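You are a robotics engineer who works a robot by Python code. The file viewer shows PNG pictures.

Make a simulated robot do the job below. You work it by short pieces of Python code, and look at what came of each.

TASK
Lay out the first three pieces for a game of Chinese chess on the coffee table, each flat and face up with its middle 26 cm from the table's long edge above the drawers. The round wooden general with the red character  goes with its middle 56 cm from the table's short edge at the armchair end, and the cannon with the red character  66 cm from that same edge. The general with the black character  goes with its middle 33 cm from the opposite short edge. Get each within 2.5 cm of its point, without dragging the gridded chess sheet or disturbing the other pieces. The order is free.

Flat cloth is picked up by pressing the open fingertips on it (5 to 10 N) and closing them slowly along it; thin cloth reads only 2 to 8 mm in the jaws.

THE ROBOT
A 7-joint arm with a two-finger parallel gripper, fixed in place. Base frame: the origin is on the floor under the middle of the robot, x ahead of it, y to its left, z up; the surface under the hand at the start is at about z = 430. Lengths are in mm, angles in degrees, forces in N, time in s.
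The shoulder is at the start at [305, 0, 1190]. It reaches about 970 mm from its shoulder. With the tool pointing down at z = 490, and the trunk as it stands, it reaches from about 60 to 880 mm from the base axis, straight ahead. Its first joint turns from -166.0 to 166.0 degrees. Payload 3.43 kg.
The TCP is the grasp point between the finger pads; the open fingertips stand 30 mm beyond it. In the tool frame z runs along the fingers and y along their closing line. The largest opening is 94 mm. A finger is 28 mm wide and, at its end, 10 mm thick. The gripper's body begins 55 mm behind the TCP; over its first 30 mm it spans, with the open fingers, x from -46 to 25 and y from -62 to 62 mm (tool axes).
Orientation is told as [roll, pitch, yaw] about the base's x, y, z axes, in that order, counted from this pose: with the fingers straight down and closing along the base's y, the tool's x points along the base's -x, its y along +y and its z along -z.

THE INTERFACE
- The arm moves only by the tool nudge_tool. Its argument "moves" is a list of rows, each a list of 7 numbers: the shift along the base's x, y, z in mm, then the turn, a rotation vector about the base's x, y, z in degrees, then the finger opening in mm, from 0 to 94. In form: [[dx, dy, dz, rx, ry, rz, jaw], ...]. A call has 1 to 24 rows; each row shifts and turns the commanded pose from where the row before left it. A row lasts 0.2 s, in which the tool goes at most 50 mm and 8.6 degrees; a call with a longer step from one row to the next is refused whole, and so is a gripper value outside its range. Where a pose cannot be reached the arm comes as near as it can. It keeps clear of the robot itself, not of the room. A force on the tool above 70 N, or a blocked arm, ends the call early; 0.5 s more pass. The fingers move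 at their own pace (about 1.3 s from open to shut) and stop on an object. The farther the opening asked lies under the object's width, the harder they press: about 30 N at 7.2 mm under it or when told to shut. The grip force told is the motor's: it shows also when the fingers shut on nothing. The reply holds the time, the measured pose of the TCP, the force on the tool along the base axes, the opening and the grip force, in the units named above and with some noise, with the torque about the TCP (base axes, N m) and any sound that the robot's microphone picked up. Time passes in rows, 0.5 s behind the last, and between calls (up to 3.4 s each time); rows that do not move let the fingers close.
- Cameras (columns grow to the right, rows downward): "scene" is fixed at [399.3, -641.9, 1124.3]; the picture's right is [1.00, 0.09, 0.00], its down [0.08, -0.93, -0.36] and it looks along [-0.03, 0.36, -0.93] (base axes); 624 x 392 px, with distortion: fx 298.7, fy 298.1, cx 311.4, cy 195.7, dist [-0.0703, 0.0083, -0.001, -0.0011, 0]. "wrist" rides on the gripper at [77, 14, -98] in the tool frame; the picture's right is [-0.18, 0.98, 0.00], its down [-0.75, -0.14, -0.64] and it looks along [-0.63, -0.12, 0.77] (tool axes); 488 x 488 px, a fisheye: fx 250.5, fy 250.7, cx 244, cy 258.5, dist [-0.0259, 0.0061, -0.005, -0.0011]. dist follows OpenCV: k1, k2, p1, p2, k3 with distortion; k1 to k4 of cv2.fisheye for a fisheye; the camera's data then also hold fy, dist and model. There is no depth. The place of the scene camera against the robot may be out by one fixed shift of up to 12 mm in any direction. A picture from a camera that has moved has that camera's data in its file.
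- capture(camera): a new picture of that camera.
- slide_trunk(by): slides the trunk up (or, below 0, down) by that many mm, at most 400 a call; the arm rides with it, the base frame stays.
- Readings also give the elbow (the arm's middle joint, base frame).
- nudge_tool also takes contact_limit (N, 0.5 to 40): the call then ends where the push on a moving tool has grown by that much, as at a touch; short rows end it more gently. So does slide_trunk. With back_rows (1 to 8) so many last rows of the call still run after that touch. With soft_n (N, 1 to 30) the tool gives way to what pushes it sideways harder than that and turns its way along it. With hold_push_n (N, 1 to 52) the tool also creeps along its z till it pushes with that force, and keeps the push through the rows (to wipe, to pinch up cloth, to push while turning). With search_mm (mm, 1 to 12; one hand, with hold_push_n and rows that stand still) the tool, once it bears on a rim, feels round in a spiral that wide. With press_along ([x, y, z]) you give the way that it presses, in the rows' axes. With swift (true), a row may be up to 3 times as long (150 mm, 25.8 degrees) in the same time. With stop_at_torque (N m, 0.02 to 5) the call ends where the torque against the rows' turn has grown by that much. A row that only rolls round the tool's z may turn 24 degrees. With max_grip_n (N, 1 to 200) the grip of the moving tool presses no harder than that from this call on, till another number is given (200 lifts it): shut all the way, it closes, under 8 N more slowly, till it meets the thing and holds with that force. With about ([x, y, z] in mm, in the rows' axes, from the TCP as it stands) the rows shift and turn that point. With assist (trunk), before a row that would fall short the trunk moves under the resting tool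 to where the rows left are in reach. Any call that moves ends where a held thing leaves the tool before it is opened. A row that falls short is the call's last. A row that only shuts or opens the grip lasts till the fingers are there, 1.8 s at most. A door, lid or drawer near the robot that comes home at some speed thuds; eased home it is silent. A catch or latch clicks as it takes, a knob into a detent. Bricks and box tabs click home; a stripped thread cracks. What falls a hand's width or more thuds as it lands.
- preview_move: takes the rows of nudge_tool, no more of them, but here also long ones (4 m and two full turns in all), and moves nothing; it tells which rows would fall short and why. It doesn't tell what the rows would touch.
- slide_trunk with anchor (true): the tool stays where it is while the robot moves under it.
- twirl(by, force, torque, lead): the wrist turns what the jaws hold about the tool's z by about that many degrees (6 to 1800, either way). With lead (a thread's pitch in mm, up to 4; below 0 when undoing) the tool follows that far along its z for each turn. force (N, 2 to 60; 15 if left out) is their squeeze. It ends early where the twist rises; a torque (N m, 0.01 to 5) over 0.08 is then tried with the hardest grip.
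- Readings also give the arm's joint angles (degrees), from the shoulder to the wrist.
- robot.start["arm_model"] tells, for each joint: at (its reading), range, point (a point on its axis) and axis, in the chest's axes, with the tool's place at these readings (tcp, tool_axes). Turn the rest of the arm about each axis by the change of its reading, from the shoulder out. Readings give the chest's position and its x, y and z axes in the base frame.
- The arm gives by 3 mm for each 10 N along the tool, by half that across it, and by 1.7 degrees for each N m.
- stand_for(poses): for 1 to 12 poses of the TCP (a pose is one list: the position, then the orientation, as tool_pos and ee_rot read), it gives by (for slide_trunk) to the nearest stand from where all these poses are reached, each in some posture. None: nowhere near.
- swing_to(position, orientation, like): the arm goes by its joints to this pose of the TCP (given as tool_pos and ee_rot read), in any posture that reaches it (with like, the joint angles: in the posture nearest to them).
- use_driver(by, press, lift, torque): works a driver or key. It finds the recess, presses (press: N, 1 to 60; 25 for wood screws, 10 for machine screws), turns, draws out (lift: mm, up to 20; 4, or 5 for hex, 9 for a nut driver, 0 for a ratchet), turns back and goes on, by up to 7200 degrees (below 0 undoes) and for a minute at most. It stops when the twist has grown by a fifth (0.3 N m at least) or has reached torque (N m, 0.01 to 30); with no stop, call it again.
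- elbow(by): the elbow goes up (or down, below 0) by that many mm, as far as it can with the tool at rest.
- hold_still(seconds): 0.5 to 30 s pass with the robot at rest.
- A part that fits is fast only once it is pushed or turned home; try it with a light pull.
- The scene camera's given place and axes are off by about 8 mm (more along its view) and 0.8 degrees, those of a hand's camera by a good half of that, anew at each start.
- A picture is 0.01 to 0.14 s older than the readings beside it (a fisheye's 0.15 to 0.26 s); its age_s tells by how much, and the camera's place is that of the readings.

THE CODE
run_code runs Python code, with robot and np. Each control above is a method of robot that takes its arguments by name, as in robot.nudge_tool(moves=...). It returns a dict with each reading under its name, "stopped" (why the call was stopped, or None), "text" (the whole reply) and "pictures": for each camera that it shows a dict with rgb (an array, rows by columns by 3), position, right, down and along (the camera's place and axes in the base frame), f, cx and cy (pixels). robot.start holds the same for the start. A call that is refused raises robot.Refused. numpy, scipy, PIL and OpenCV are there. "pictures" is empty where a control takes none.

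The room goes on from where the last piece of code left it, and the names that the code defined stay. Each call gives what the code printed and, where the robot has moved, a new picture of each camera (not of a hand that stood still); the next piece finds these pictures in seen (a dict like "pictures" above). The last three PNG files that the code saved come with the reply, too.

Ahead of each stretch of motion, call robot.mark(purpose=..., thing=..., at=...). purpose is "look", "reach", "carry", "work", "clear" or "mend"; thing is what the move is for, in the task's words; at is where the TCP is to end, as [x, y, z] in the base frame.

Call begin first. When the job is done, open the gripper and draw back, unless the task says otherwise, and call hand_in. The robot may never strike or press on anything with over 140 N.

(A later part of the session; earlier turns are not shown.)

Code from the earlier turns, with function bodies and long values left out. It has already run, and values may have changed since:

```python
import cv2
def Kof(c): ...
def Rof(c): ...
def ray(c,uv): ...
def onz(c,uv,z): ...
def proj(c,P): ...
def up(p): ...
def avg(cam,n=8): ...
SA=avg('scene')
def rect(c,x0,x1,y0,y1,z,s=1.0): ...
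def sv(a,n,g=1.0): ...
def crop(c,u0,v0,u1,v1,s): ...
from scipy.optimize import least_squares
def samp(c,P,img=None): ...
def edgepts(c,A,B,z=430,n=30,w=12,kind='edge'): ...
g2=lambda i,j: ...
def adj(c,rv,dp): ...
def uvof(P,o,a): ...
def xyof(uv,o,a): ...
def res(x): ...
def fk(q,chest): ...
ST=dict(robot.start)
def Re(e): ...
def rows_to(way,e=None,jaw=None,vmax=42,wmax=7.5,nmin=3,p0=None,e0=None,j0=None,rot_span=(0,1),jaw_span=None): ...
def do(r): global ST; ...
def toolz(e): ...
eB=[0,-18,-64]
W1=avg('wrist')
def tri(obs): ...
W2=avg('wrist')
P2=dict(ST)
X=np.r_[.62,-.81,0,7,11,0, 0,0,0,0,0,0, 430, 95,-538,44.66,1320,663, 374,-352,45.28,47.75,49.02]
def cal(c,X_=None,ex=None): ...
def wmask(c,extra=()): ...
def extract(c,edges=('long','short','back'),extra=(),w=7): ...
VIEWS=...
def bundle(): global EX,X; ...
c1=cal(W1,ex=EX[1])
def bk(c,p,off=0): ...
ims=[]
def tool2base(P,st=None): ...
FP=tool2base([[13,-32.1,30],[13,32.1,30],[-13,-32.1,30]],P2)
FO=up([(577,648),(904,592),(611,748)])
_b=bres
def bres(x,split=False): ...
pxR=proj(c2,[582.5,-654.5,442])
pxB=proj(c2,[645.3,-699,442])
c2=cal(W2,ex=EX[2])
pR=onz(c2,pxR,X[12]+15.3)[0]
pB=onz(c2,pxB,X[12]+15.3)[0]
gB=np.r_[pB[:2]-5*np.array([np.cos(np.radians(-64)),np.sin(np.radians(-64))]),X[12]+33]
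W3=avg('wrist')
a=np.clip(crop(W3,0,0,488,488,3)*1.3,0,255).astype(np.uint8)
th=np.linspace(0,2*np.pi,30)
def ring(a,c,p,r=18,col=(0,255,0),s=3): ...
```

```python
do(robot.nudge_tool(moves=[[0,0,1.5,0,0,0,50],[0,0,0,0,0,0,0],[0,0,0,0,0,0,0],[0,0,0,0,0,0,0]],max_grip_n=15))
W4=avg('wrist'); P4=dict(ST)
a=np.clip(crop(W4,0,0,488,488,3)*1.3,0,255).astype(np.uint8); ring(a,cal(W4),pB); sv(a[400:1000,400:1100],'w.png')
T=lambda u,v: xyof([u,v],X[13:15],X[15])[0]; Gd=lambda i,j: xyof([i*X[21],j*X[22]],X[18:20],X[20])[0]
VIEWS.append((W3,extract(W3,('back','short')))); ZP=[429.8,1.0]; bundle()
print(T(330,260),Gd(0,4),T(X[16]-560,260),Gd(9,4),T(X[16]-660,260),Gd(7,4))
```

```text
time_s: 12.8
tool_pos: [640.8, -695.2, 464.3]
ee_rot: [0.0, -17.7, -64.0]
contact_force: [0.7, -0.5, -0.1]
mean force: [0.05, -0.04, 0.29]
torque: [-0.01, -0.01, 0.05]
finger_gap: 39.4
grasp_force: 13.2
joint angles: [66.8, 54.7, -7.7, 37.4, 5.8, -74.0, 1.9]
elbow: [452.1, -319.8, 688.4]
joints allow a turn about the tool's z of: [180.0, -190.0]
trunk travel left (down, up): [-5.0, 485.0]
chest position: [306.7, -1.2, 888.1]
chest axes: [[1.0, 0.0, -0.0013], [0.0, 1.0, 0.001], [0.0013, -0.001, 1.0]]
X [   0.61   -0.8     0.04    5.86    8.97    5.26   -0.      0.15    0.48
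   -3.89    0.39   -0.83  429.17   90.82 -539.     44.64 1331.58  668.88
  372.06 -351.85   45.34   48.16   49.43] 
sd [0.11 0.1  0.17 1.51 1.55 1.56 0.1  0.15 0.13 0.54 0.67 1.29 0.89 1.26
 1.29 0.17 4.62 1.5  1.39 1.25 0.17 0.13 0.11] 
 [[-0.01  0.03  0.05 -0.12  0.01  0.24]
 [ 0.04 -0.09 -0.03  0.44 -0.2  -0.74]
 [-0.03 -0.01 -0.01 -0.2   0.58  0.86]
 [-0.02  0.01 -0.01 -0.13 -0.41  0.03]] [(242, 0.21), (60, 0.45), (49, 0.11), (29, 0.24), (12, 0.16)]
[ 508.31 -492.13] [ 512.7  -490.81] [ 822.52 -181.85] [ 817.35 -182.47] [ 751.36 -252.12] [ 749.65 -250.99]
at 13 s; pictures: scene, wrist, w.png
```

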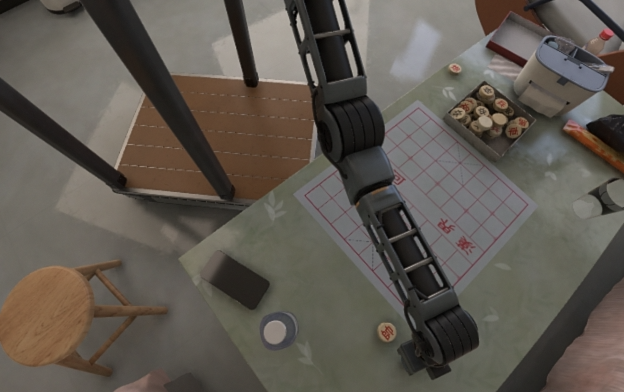

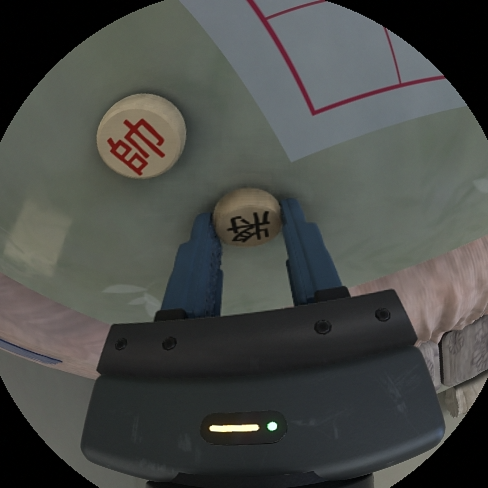

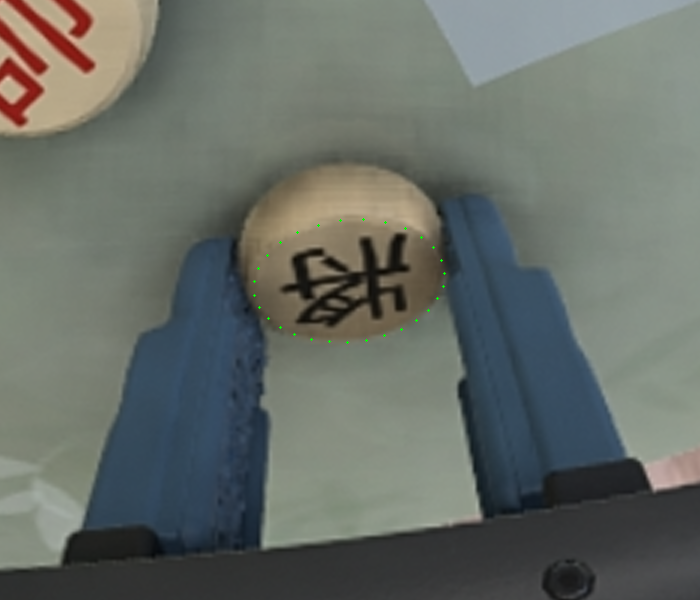

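```python
c2=cal(W2,ex=EX[2]); pR=onz(c2,pxR,X[12]+15.3)[0]; pB=onz(c2,pxB,X[12]+15.3)[0]
offB=pB[:2]-np.array(P4['tool_pos'][:2]); tB=T(331,260)-offB; print(offB,tB)
eB=[0,-17.7,-64]
rows=rows_to([[639,-692,492],[605,-640,514],[tB[0]+14,tB[1]-22,500],[tB[0],tB[1],472]],eB,0,vmax=30)
pv=robot.preview_move(moves=rows+[[0,0,-10,0,0,0,0]])['text']; print(len(rows),pv)
if pv.startswith('every'):
    robot.mark(purpose='carry',thing='general with the black character',at=[float(tB[0]),float(tB[1]),465])
    do(robot.nudge_tool(moves=rows))
    W5=avg('wrist'); P5=dict(ST)
    a=np.clip(crop(W5,0,0,488,488,3)*1.3,0,255).astype(np.uint8); ring(a,cal(W5),np.r_[T(330,260),X[12]+15.3+ST['tool_pos'][2]-464.3]); sv(a,'w.png')
```

```text
[ 2.02 -4.14] [ 507.   -487.29]
16 every row is in reach
time_s: 17.2
tool_pos: [508.2, -487.8, 470.0]
ee_rot: [0.0, -17.9, -64.1]
contact_force: [-0.1, 0.3, -0.4]
torque: [-0.01, 0.03, 0.02]
finger_gap: 39.4
grasp_force: 13.2
joint angles: [74.8, 14.9, -8.0, 107.3, 3.1, -104.2, -1.5]
elbow: [347.7, -132.3, 513.6]
joints allow a turn about the tool's z of: [180.0, -180.0]
trunk travel left (down, up): [-5.0, 485.0]
chest position: [306.5, -0.7, 888.1]
chest axes: [[1.0, 0.0, -0.0012], [0.0, 1.0, 0.0005], [0.0012, -0.0005, 1.0]]
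at 17 s; pictures: scene, wrist, w.png
```

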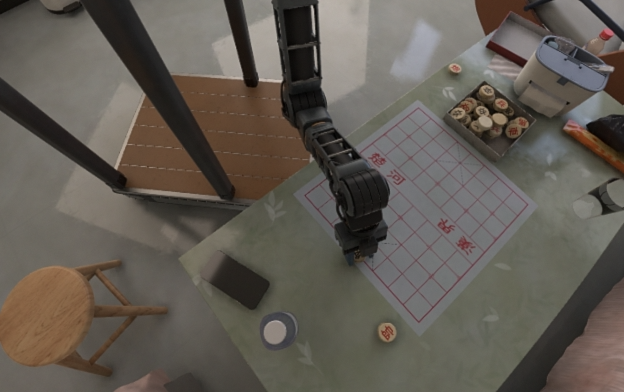

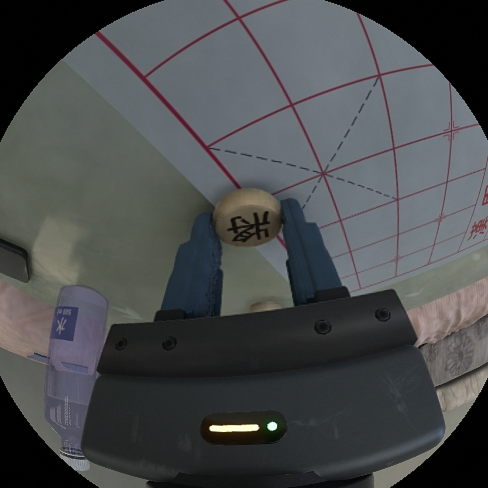

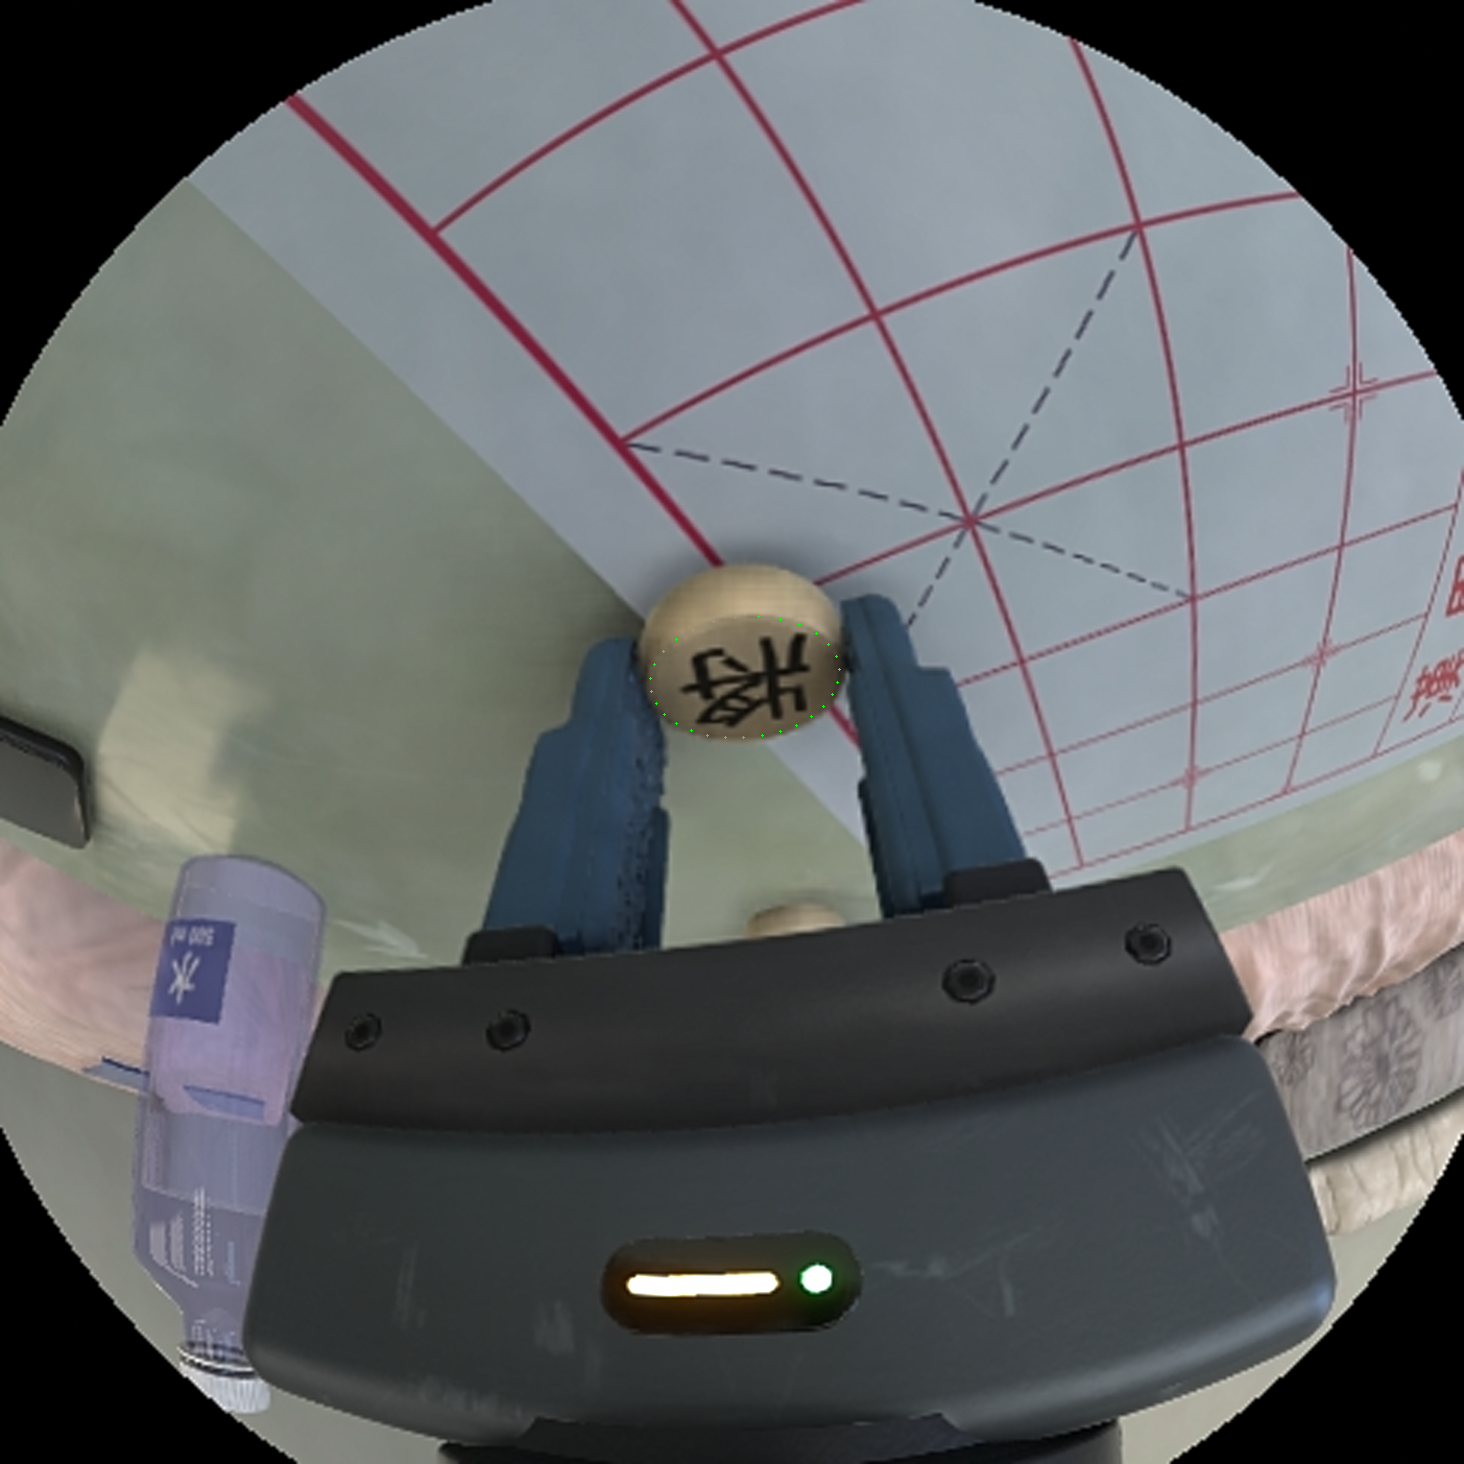

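```python
def localize(c0,ob):
    def r(e):
        cc=cal(c0,X,e); out=[]
        for k,p in ob.items():
            if isinstance(k,str): continue
            ax,val=(0,k[1]*X[21]) if k[0]=='r' else (1,k[1]*X[22])
            AB=np.c_[xyof([[val,0],[val,100]] if ax==0 else [[0,val],[100,val]],X[18:20],X[20]),[X[12]]*2]-cc['position']
            n=np.cross(AB[0],AB[1]); n/=np.linalg.norm(n); out.append(ray(cc,p)@n*250/.3)
        return np.concatenate(out+[e[:3]/.15,e[3:]/5])
    f=least_squares(r,np.zeros(6),loss='soft_l1'); return f.x,np.median(abs(f.fun))
HELD=[[[205,180],[290,180],[290,255],[205,255]]]
o4=extract(W4,(),HELD); o5=extract(W5,(),HELD)
print(localize(W4,o4),localize(W5,o5))
VIEWS.append((W5,o5)); bundle()
```

```text
(array([ 0.  ,  0.  ,  0.  ,  0.03,  0.33, -0.09]), np.float64(0.0027240175615776165)) (array([ 0.08,  0.05, -0.06,  0.4 ,  1.74,  0.25]), np.float64(0.24164719664080447))
X [   0.61   -0.8     0.11    5.74    8.67    5.04    0.03    0.17    0.44
   -3.96    0.45   -1.07  429.3    90.68 -539.68   44.69 1331.04  668.48
  371.68 -352.45   45.42   48.15   49.39] 
sd [0.1  0.1  0.15 1.44 1.52 1.54 0.08 0.14 0.11 0.52 0.64 1.21 0.84 1.08
 1.22 0.15 4.38 1.43 1.08 1.17 0.15 0.12 0.11] 
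 [[-0.05  0.02  0.05 -0.   -0.24  0.18]
 [ 0.02 -0.09 -0.02  0.47 -0.39 -0.89]
 [-0.05 -0.03 -0.   -0.32  0.31  0.8 ]
 [-0.03 -0.01 -0.01 -0.27 -0.63 -0.01]
 [ 0.08  0.02 -0.01  0.1   1.12  0.16]] [(242, 0.22), (60, 0.42), (49, 0.13), (29, 0.22), (12, 0.19), (38, 0.23)]
at 17 s; pictures: none, as the robot has not moved
```

```python
do(robot.nudge_tool(moves=[[0,0,-2.5,0,0,0,0],[0,0,-1.8,0,0,0,0],[0,0,-1.0,0,0,0,0]],contact_limit=2.5))
```

```text
time_s: 18.1
tool_pos: [508.4, -488.4, 464.7]
ee_rot: [0.0, -17.9, -64.1]
contact_force: [0.2, 0.6, 0.3]
torque: [-0.01, -0.02, -0.01]
finger_gap: 39.4
grasp_force: 13.0
joint angles: [74.7, 14.8, -8.0, 106.6, 3.0, -103.3, -1.5]
elbow: [346.8, -132.6, 510.5]
joints allow a turn about the tool's z of: [180.0, -180.0]
trunk travel left (down, up): [-5.0, 485.0]
chest position: [306.6, -0.8, 888.1]
chest axes: [[1.0, 0.0, -0.0012], [0.0, 1.0, 0.0005], [0.0012, -0.0005, 1.0]]
at 18 s; pictures: scene, wrist
```

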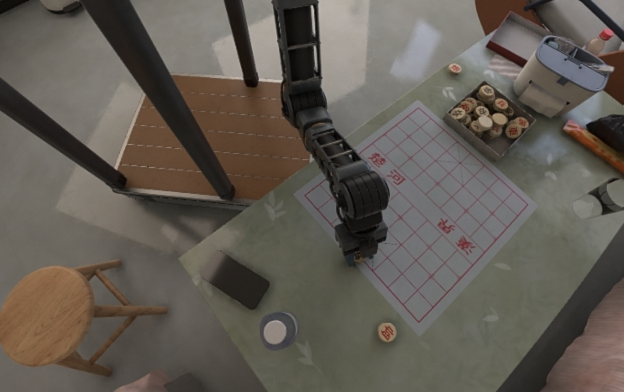

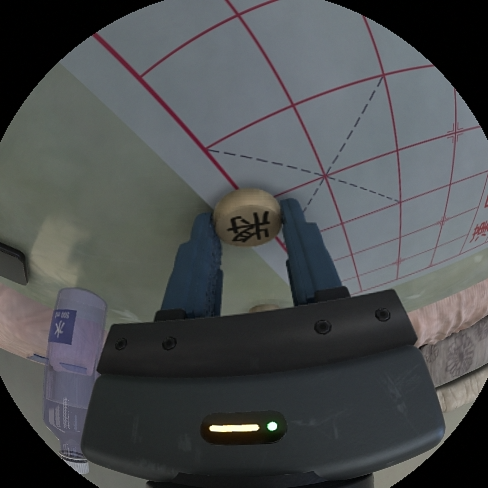

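```python
c2=cal(W2,ex=EX[2]); pR=onz(c2,pxR,X[12]+15.3)[0]; print(pR)
p=np.array(ST['tool_pos']); eR=[0,0,-15]
rows=rows_to([p+[0,0,30],[p[0]+20,p[1]-45,516],[pR[0]-10,pR[1]+24,510],[pR[0],pR[1],490]],eR,62,vmax=28,rot_span=(.12,.95))
pv=robot.preview_move(moves=rows+[[0,0,-30,0,0,0,62]])['text']; print(len(rows),pv)
if pv.startswith('every'):
    robot.mark(purpose='clear',thing='general with the black character',at=[float(p[0]),float(p[1]),float(p[2])])
    do(robot.nudge_tool(moves=[[0,0,0,0,0,0,62]]))
    assert ST['finger_gap']>55
    robot.mark(purpose='reach',thing='general with the red character',at=[float(pR[0]),float(pR[1]),463])
    do(robot.nudge_tool(moves=rows))
    W6=avg('wrist'); P6=dict(ST)
    a=np.clip(crop(W6,0,0,488,488,3)*1.3,0,255).astype(np.uint8); ring(a,cal(W6),pR); sv(a,'w.png')
```

```text
[ 580.12 -655.32  444.6 ]
14 every row is in reach
time_s: 18.9
tool_pos: [508.0, -488.7, 465.0]
ee_rot: [0.0, -17.8, -64.1]
contact_force: [-0.5, -0.8, -0.2]
mean force: [0.09, 0.45, 0.35]
torque: [0.0, -0.01, -0.04]
finger_gap: 62.3
grasp_force: 0.1
joint angles: [74.7, 14.9, -8.0, 106.6, 3.0, -103.4, -1.5]
elbow: [347.5, -134.0, 511.5]
joints allow a turn about the tool's z of: [180.0, -180.0]
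trunk travel left (down, up): [-5.0, 485.0]
chest position: [306.5, -0.7, 888.1]
chest axes: [[1.0, 0.0, -0.0012], [0.0, 1.0, 0.0005], [0.0012, -0.0005, 1.0]]
time_s: 22.2
tool_pos: [579.3, -655.0, 491.5]
ee_rot: [0.3, -0.2, -15.0]
contact_force: [0.4, -0.2, 0.2]
torque: [0.0, -0.01, 0.01]
finger_gap: 62.3
grasp_force: 0.1
joint angles: [73.4, 55.3, -17.0, 43.1, 14.3, -97.1, -46.8]
elbow: [414.4, -335.2, 692.2]
joints allow a turn about the tool's z of: [230.0, -130.0]
trunk travel left (down, up): [-5.0, 485.0]
chest position: [306.6, -1.2, 888.6]
chest axes: [[1.0, 0.0, -0.0013], [0.0, 1.0, 0.001], [0.0013, -0.001, 1.0]]
at 22 s; pictures: scene, wrist, w.png
```

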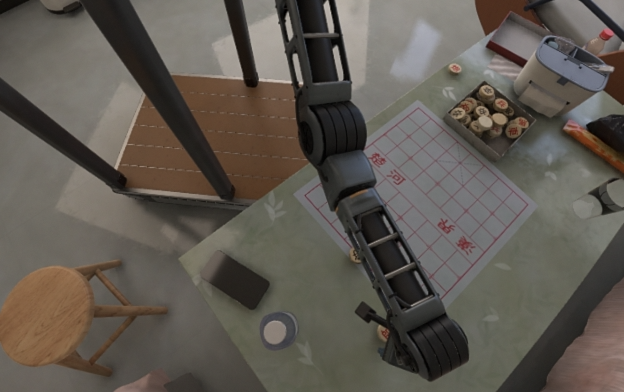

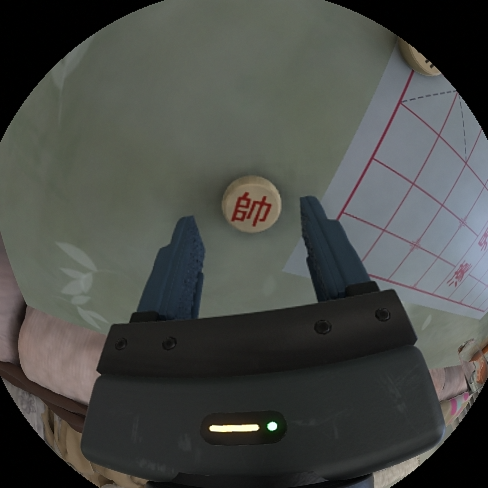

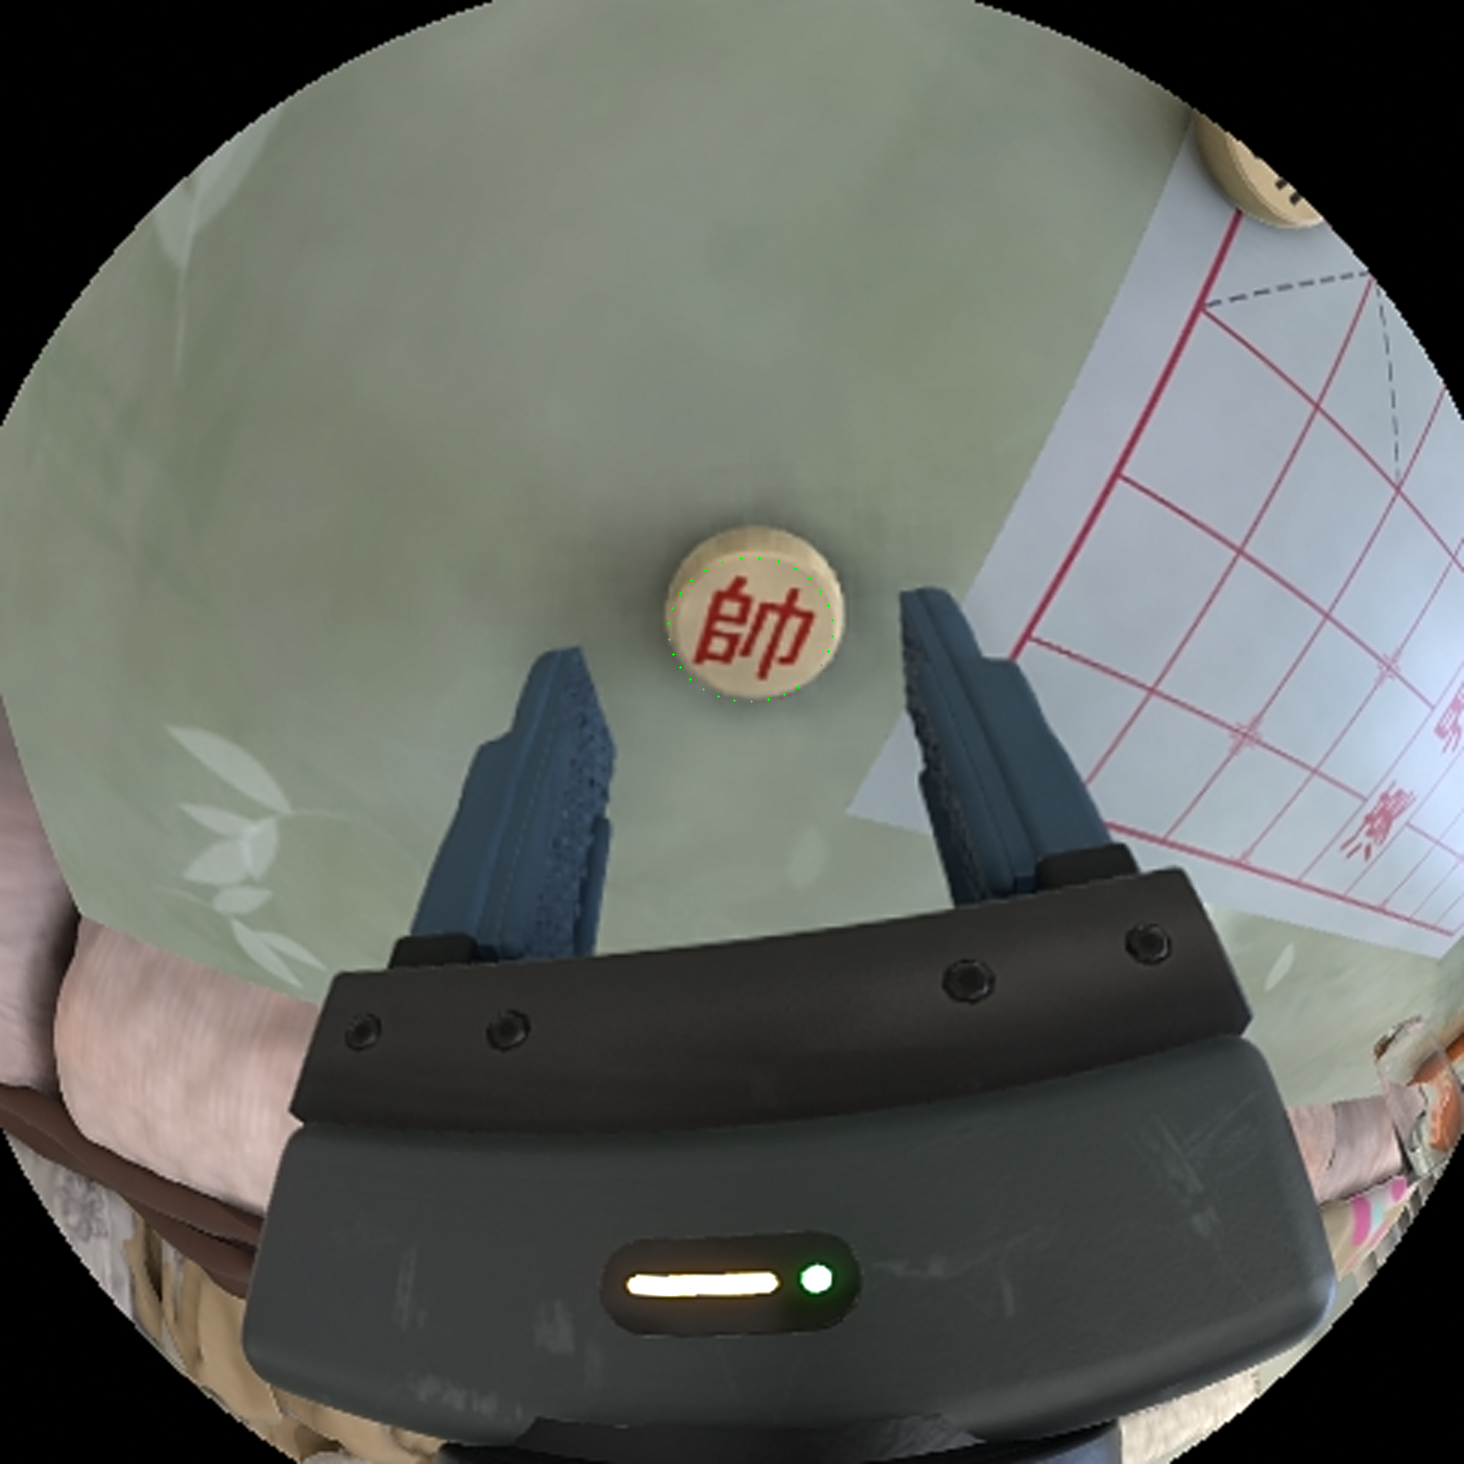

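```python
rows=rows_to([[579.5,-654.6,463.3]],eR,62,vmax=12)+[[0,0,0,0,0,0,0],[0,0,0,0,0,0,0]]
do(robot.nudge_tool(moves=rows))
W7=avg('wrist'); P7=dict(ST)
VIEWS.append((W6,extract(W6,('short','back'),[[[390,20],[460,20],[460,85],[390,85]],[[450,330],[488,330],[488,420],[450,420]]]))); bundle()
a=np.clip(crop(W7,0,0,488,488,3)*1.3,0,255).astype(np.uint8); ring(a,cal(W7),np.r_[ST['tool_pos'][:2],pR[2]]); sv(a[400:1000,400:1100],'w.png')
# box next to the red general's point
b=np.clip(rect(cal(SA),700,1100,-300,200,X[12],2.5)*1.4,0,255).astype(np.uint8)
for p in (T(X[16]-560,260),T(X[16]-660,260)): cv2.circle(b,(int((p[0]-700)*2.5),int((200-p[1])*2.5)),50,(0,255,0),1); print(p)
sv(b,'b.png')
```

```text
time_s: 25.2
tool_pos: [579.7, -654.2, 462.1]
ee_rot: [-0.1, 0.4, -15.0]
contact_force: [0.0, -0.3, -0.7]
mean force: [0.13, 0.15, 0.51]
torque: [0.02, -0.01, 0.0]
finger_gap: 39.6
grasp_force: 13.9
joint angles: [72.7, 55.2, -17.1, 38.9, 13.8, -92.8, -47.1]
elbow: [419.1, -334.6, 690.2]
joints allow a turn about the tool's z of: [230.0, -130.0]
trunk travel left (down, up): [-5.0, 485.0]
chest position: [306.6, -1.2, 888.6]
chest axes: [[1.0, 0.0, -0.0013], [0.0, 1.0, 0.001], [0.0013, -0.001, 1.0]]
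X [   0.6    -0.81    0.22    5.25    9.68    5.87    0.08    0.3     0.38
   -4.22    0.42   -2.5   429.5    89.83 -539.32   44.81 1332.31  669.21
  370.73 -351.35   45.53   48.19   49.43] 
sd [0.1  0.09 0.13 1.41 1.43 1.55 0.07 0.12 0.1  0.53 0.61 1.09 0.81 1.05
 1.23 0.13 4.27 1.37 1.01 1.11 0.13 0.12 0.1 ] 
 [[-0.05  0.02  0.04  0.14 -0.22 -0.04]
 [ 0.   -0.11 -0.03  0.51 -0.41 -0.81]
 [-0.07 -0.03 -0.01 -0.12  0.48  0.53]
 [-0.04 -0.   -0.01 -0.02 -0.44 -0.3 ]
 [ 0.06  0.02 -0.04 -0.08  1.25 -0.26]
 [ 0.07  0.08  0.05 -0.44 -0.35  1.42]] [(242, 0.22), (60, 0.42), (49, 0.12), (29, 0.19), (12, 0.28), (38, 0.24), (47, 0.24)]
[ 821.   -179.53]
[ 750.05 -250.  ]
at 25 s; pictures: scene, wrist, w.png, b.png
```

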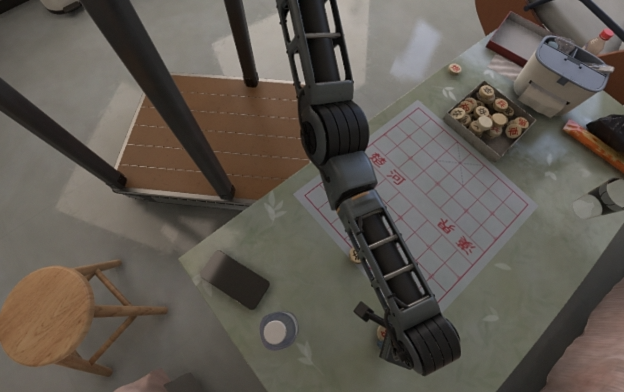

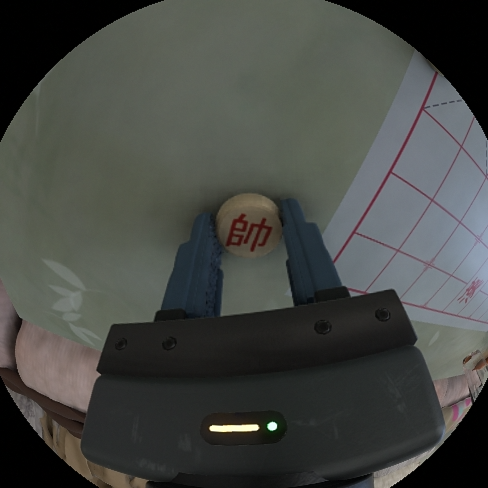

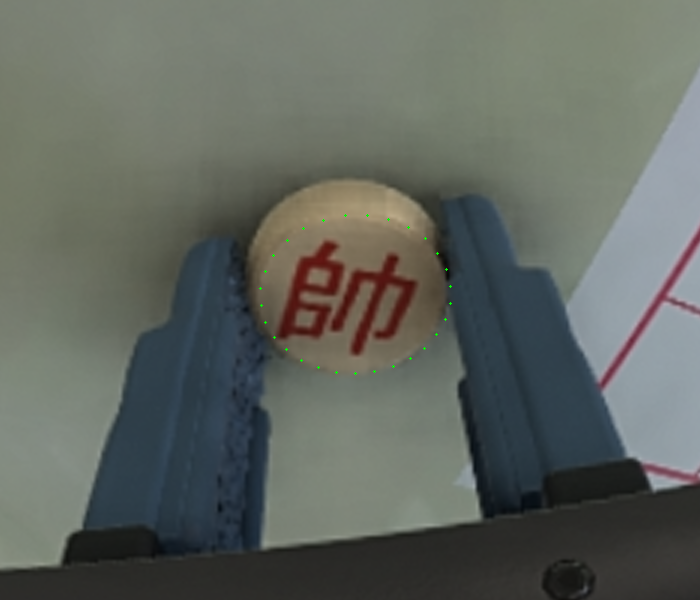

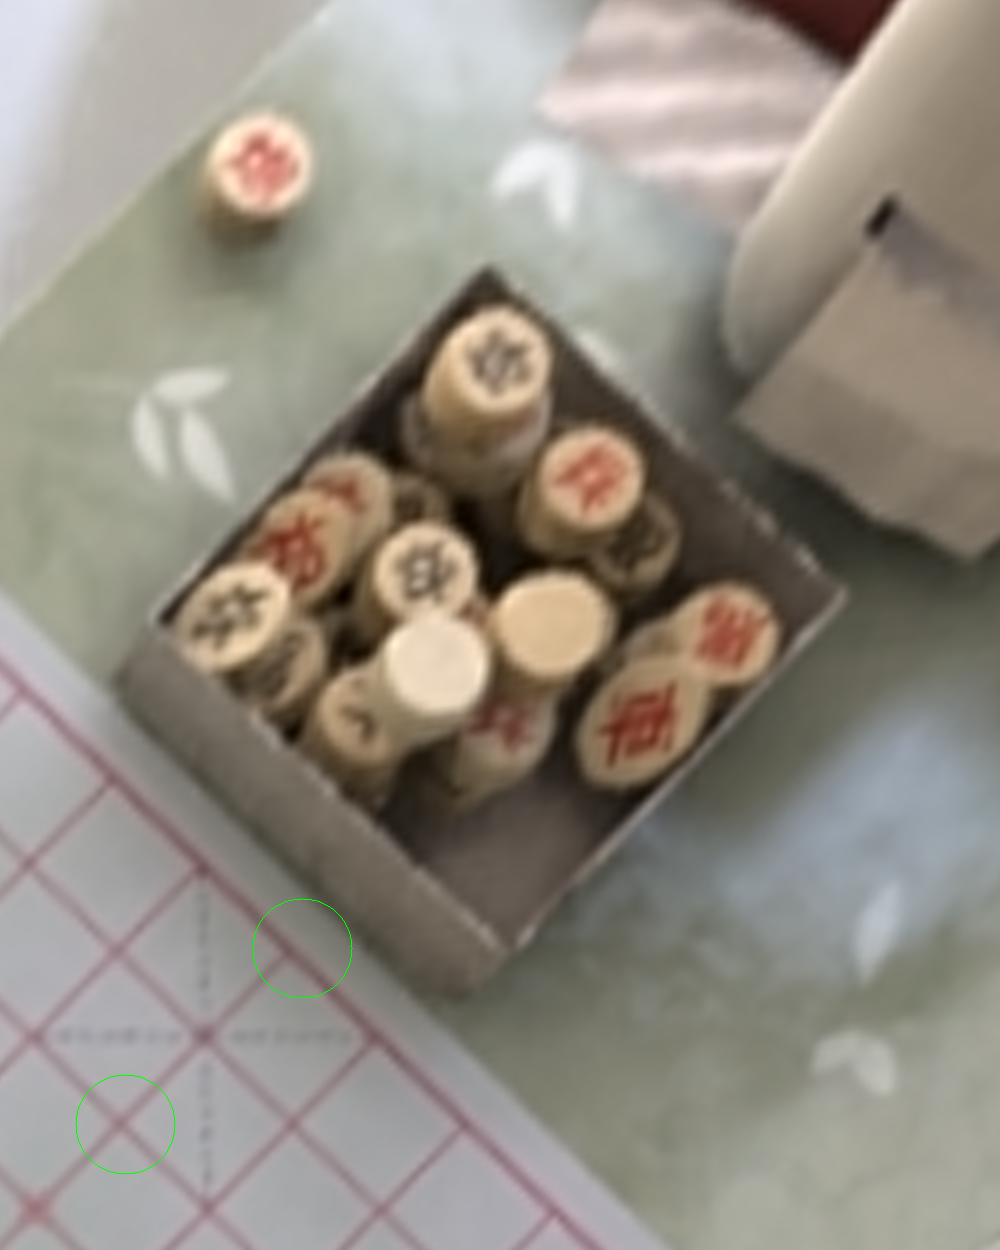

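```python
tR=T(X[16]-564,260); eP=[0,0.3,47.5]
robot.mark(purpose='carry',thing='general with the red character',at=[float(tR[0]),float(tR[1]),462.6])
do(robot.slide_trunk(by=80))
assert ST['finger_gap']>35
u=np.array([np.cos(np.radians(X[15])),np.sin(np.radians(X[15]))])
rows=rows_to([np.r_[tR-[28,45],512],np.r_[tR-4*u,497]],eP,0,vmax=42)
pv=robot.preview_move(moves=rows+[[3,3,-36,0,0,0,0]])['text']; print(len(rows),pv)
if pv.startswith('every'):
    do(robot.nudge_tool(moves=rows))
    W8=avg('wrist'); P8=dict(ST)
    a=np.clip(crop(W8,0,0,488,488,3)*1.3,0,255).astype(np.uint8); ring(a,cal(W8),np.r_[tR,X[12]],20); sv(a,'w.png')
```

```text
time_s: 26.8
tool_pos: [581.5, -654.5, 542.0]
ee_rot: [-0.2, 0.3, -15.0]
contact_force: [-0.3, 0.0, 0.7]
torque: [-0.01, -0.02, 0.03]
finger_gap: 39.6
grasp_force: 13.5
joint angles: [73.0, 55.1, -18.0, 39.2, 14.4, -92.8, -46.8]
elbow: [417.0, -337.3, 771.5]
trunk travel left (down, up): [-85.0, 405.0]
chest position: [306.7, -0.5, 967.9]
chest axes: [[1.0, 0.0, -0.0013], [0.0, 1.0, 0.001], [0.0013, -0.001, 1.0]]
18 every row is in reach
time_s: 30.7
tool_pos: [813.0, -185.0, 497.4]
ee_rot: [0.2, 0.1, 47.6]
contact_force: [-0.7, 0.5, -0.1]
torque: [-0.02, 0.01, -0.01]
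finger_gap: 39.6
grasp_force: 13.5
joint angles: [46.9, 27.1, -38.5, 87.9, 17.4, -108.9, -53.6]
elbow: [467.3, -140.0, 625.6]
joints allow a turn about the tool's z of: [250.0, -150.0]
trunk travel left (down, up): [-85.0, 405.0]
chest position: [305.9, 0.0, 968.4]
chest axes: [[1.0, 0.0, -0.0015], [0.0, 1.0, 0.0002], [0.0015, -0.0002, 1.0]]
at 31 s; pictures: scene, wrist, w.png
```

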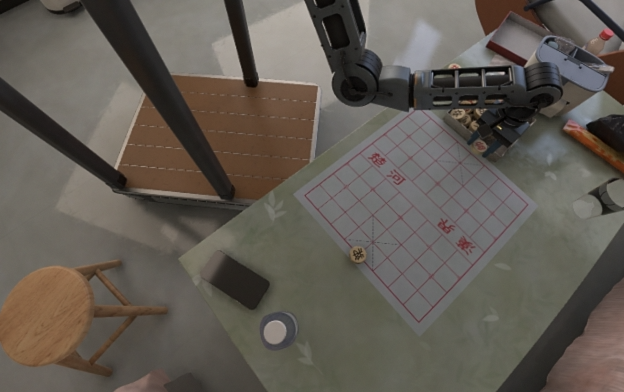

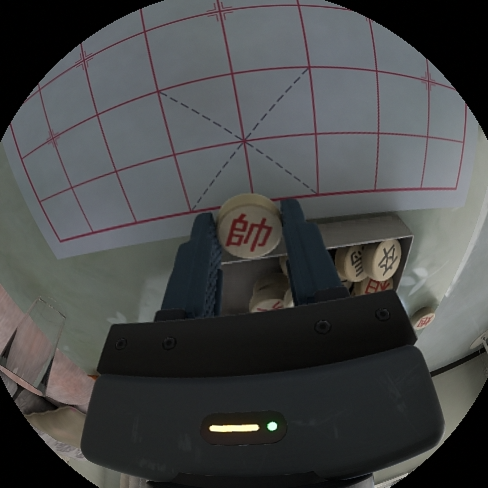

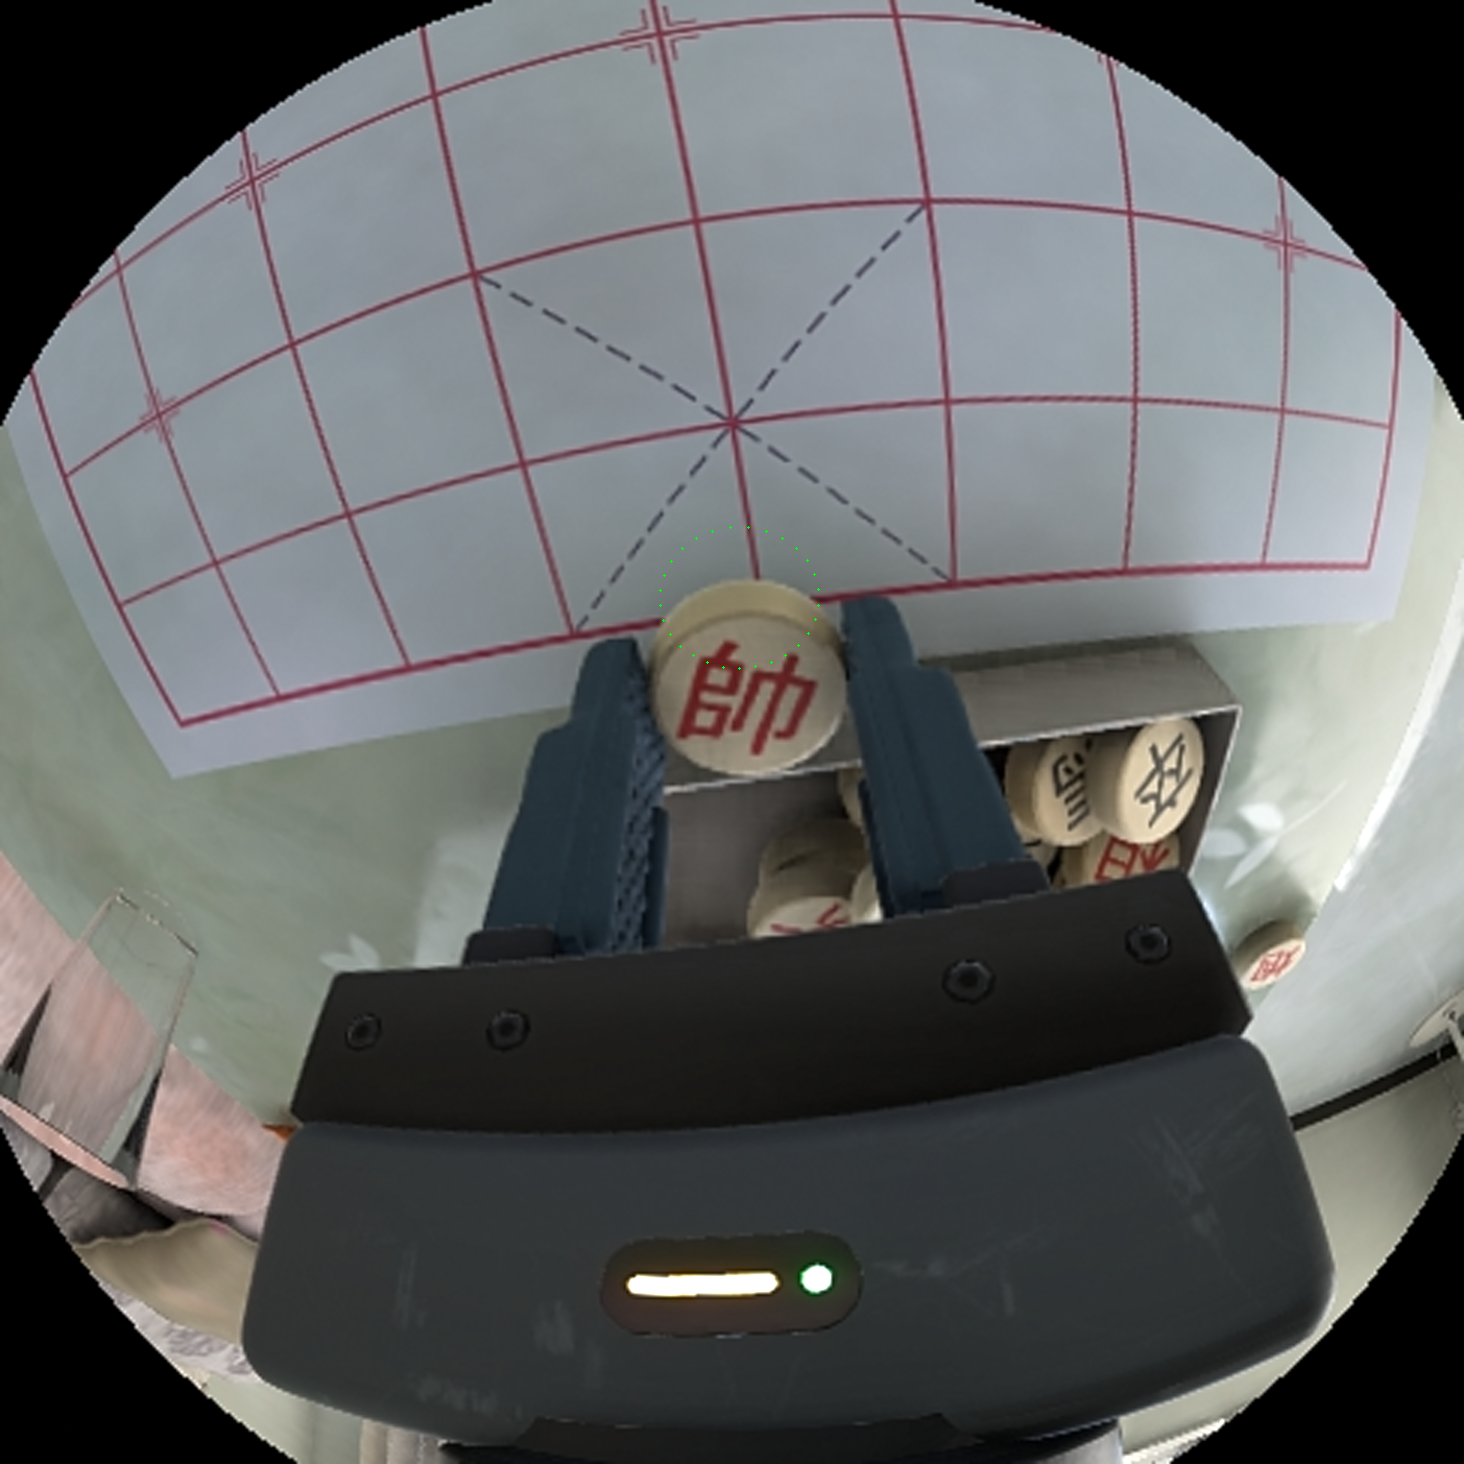

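```python
o8=extract(W8,(),[[[205,185],[290,185],[290,262],[205,262]]]); print(localize(W8,o8))
VIEWS.append((W8,o8)); bundle()
e8=localize(W8,o8)[0]; c8=cal(W8,ex=e8); cs=cal(SA); print(e8)
print('target',T(X[16]-560,260),'grid',Gd(9,4))
def UV(P): return uvof(P,X[13:15],X[15])
bb=onz(c8,up([(1192,648),(925,662)]),X[12]); print('box bottom',bb,UV(bb))
for h in (30,34,38):
    bt=onz(c8,up([(1241,707),(980,748),(668,792)]),X[12]+h); print(h,bt,UV(bt))
print('tcp uv',UV(np.array(ST['tool_pos'])),X[16]-560)
print('cannon',onz(c8,up((1275,963)),X[12]+15.3),onz(cs,up((1365,205)),X[12]+15.3))
Sn=avg('scene',4); print('black',UV(onz(cs,[358.6,255],X[12]+15.5)))
sv(np.hstack([rect(c8,740,860,50,170,445,5),crop(Sn,330,225,390,285,10)]),'a.png',1.3)
```

```text
(array([ 0.05, -0.05, -0.45, -1.01, -3.22, -0.58]), np.float64(0.3004067434783518))
X [   0.59   -0.8     0.29    4.89   10.7     7.7     0.06    0.31    0.37
   -4.01    0.15   -3.79  429.76   88.66 -538.64   44.87 1334.64  670.56
  369.84 -349.94   45.6    48.27   49.55] 
sd [0.09 0.09 0.09 1.32 1.36 1.27 0.07 0.08 0.08 0.41 0.63 0.81 0.81 0.78
 0.93 0.09 3.56 1.03 0.6  0.68 0.09 0.08 0.08] 
 [[-0.02  0.04  0.09 -0.1  -0.    0.1 ]
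 [-0.01 -0.11 -0.    0.58 -0.28 -0.37]
 [-0.06 -0.02  0.01 -0.03  0.45  0.62]
 [-0.03  0.   -0.    0.15 -0.52 -0.33]
 [ 0.05  0.03 -0.   -0.51  1.48 -0.26]
 [ 0.07  0.09  0.1   0.15 -0.05  1.22]
 [ 0.   -0.02 -0.39 -0.26 -0.71 -0.71]] [(242, 0.2), (60, 0.4), (49, 0.12), (29, 0.22), (12, 0.25), (38, 0.27), (47, 0.21), (47, 0.26)]
[ 0.03 -0.04 -0.39 -0.35 -0.8  -0.74]
target [ 821.08 -176.4 ] grid [ 815.4  -178.21]
box bottom [[ 743.28  -70.36  429.76]
 [ 801.42 -133.2   429.76]] [[794.3  129.96]
 [791.18 215.51]]
30 [[ 743.49  -69.96  459.76]
 [ 801.2  -122.7   459.76]
 [ 857.74 -176.03  459.76]] [[794.74 129.83]
 [798.43 207.92]
 [800.88 285.6 ]]
34 [[ 743.73  -74.73  463.76]
 [ 799.79 -125.96  463.76]
 [ 854.7  -177.76  463.76]] [[791.54 133.37]
 [795.13 209.23]
 [797.5  284.68]]
38 [[ 743.96  -79.49  467.76]
 [ 798.37 -129.22  467.76]
 [ 851.67 -179.49  467.76]] [[788.35 136.91]
 [791.83 210.54]
 [794.13 283.77]]
tcp uv [[762.84 260.4 ]] 774.6386530766567
cannon [[794.41 116.23 445.06]] [[794.33 118.34 445.06]]
black [[331.77 265.19]]
at 31 s; pictures: a.png
```

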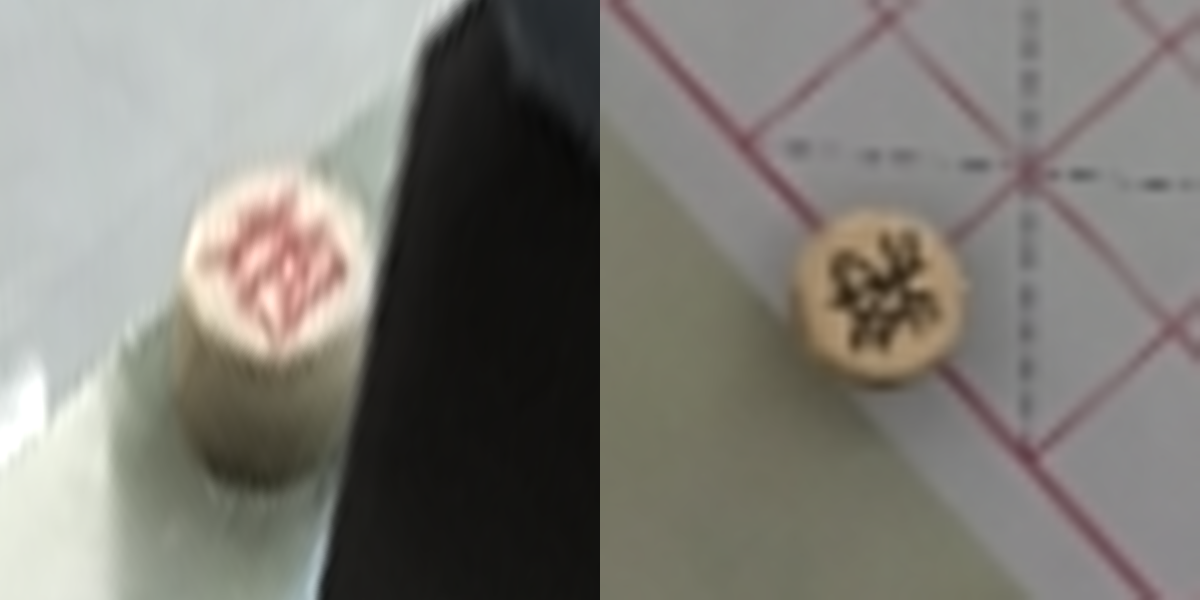

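```python
tR=T(770,259)+[.3,.7]
rows=rows_to([np.r_[tR,468]],eP,0,vmax=12)
do(robot.nudge_tool(moves=rows))
dz=462.8-ST['tool_pos'][2]
do(robot.nudge_tool(moves=[[0,0,dz*.5,0,0,0,0],[0,0,dz*.3,0,0,0,0],[0,0,dz*.2,0,0,0,0]],contact_limit=2.5))
print(UV(np.array(ST['tool_pos'])))
```

```text
time_s: 32.0
tool_pos: [817.2, -177.4, 468.4]
ee_rot: [0.2, 0.2, 47.6]
contact_force: [0.5, 0.1, -0.5]
torque: [0.01, -0.02, 0.0]
finger_gap: 39.6
grasp_force: 14.1
joint angles: [46.0, 26.2, -38.8, 84.3, 16.5, -104.7, -53.6]
elbow: [463.3, -132.8, 621.7]
joints allow a turn about the tool's z of: [240.0, -150.0]
trunk travel left (down, up): [-85.0, 405.0]
chest position: [305.9, 0.0, 968.4]
chest axes: [[1.0, 0.0, -0.0015], [0.0, 1.0, 0.0002], [0.0015, -0.0002, 1.0]]
time_s: 33.1
tool_pos: [818.4, -177.7, 463.5]
ee_rot: [-0.1, 0.5, 47.7]
contact_force: [0.1, 0.5, 0.5]
torque: [-0.02, 0.02, -0.01]
finger_gap: 39.6
grasp_force: 13.2
joint angles: [45.8, 26.0, -39.0, 83.7, 16.0, -104.0, -53.5]
elbow: [465.6, -127.5, 621.0]
joints allow a turn about the tool's z of: [240.0, -150.0]
trunk travel left (down, up): [-85.0, 405.0]
chest position: [305.9, 0.0, 968.4]
chest axes: [[1.0, 0.0, -0.0015], [0.0, 1.0, 0.0002], [0.0015, -0.0002, 1.0]]
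[[771.82 259.03]]
at 33 s; pictures: scene, wrist
```

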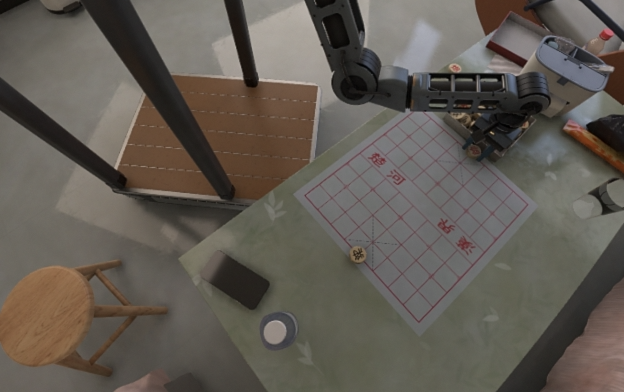

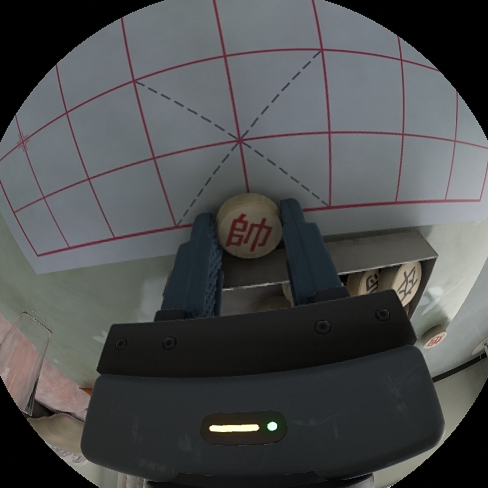

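```python
p=ST['tool_pos']
robot.mark(purpose='clear',thing='general with the red character',at=[float(p[0]),float(p[1]),float(p[2]+85)])
do(robot.nudge_tool(moves=[[0,0,0,0,0,0,60]]))
assert ST['finger_gap']>55
do(robot.slide_trunk(by=85))
W9=avg('wrist'); P9=dict(ST)
pC=np.array([794.3,117,445]); eC=[0,0,5]
rows=rows_to([[797,40,540],[793,108,515]],eC,60,vmax=38)
pv=robot.preview_move(moves=rows+[[1,9,-54,0,0,0,60]])['text']; print(len(rows),pv)
if pv.startswith('every'):
    robot.mark(purpose='reach',thing='cannon with the red character',at=[794.3,117,463])
    do(robot.nudge_tool(moves=rows))
    W10=avg('wrist'); P10=dict(ST)
    a=np.clip(crop(W10,0,0,488,488,3)*1.1,0,255).astype(np.uint8); ring(a,cal(W10),pC); ring(a,cal(W10),np.r_[T(X[16],0),X[12]],10); sv(a,'w.png')
sv(crop(W9,0,0,488,488,2),'a.png',1.2)
```

```text
time_s: 33.8
tool_pos: [818.9, -177.7, 463.8]
ee_rot: [-0.1, 0.5, 47.7]
contact_force: [-0.9, 0.0, 0.4]
mean force: [0.13, -0.35, -0.12]
torque: [0.02, 0.01, -0.02]
finger_gap: 59.5
grasp_force: 0.1
joint angles: [45.8, 26.1, -39.0, 83.6, 16.0, -104.0, -53.5]
elbow: [465.6, -127.5, 621.0]
joints allow a turn about the tool's z of: [240.0, -150.0]
trunk travel left (down, up): [-85.0, 405.0]
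chest position: [305.9, 0.0, 968.4]
chest axes: [[1.0, 0.0, -0.0015], [0.0, 1.0, 0.0002], [0.0015, -0.0002, 1.0]]
time_s: 35.4
tool_pos: [817.9, -178.6, 547.9]
ee_rot: [-0.1, 0.5, 47.7]
contact_force: [0.4, 0.1, 0.0]
torque: [0.0, -0.05, -0.03]
finger_gap: 59.5
grasp_force: 0.1
joint angles: [46.7, 26.4, -40.4, 83.7, 16.7, -103.8, -53.0]
elbow: [464.6, -131.1, 706.2]
trunk travel left (down, up): [-170.0, 320.0]
chest position: [306.9, -0.1, 1053.9]
chest axes: [[1.0, 0.0, -0.0015], [0.0, 1.0, 0.0002], [0.0015, -0.0002, 1.0]]
11 every row is in reach
time_s: 38.2
tool_pos: [792.7, 108.9, 516.7]
ee_rot: [-0.1, -0.2, 5.0]
contact_force: [-0.5, 0.3, -0.2]
torque: [-0.03, -0.01, 0.0]
finger_gap: 59.5
grasp_force: 0.2
joint angles: [17.7, 18.3, -39.6, 88.7, 11.6, -102.6, 18.2]
elbow: [459.4, -26.6, 684.5]
joints allow a turn about the tool's z of: [160.0, -240.0]
trunk travel left (down, up): [-170.0, 320.0]
chest position: [306.8, 0.4, 1054.4]
chest axes: [[1.0, 0.0001, -0.0015], [-0.0001, 1.0, -0.0003], [0.0015, 0.0003, 1.0]]
at 38 s; pictures: scene, wrist, w.png, a.png
```

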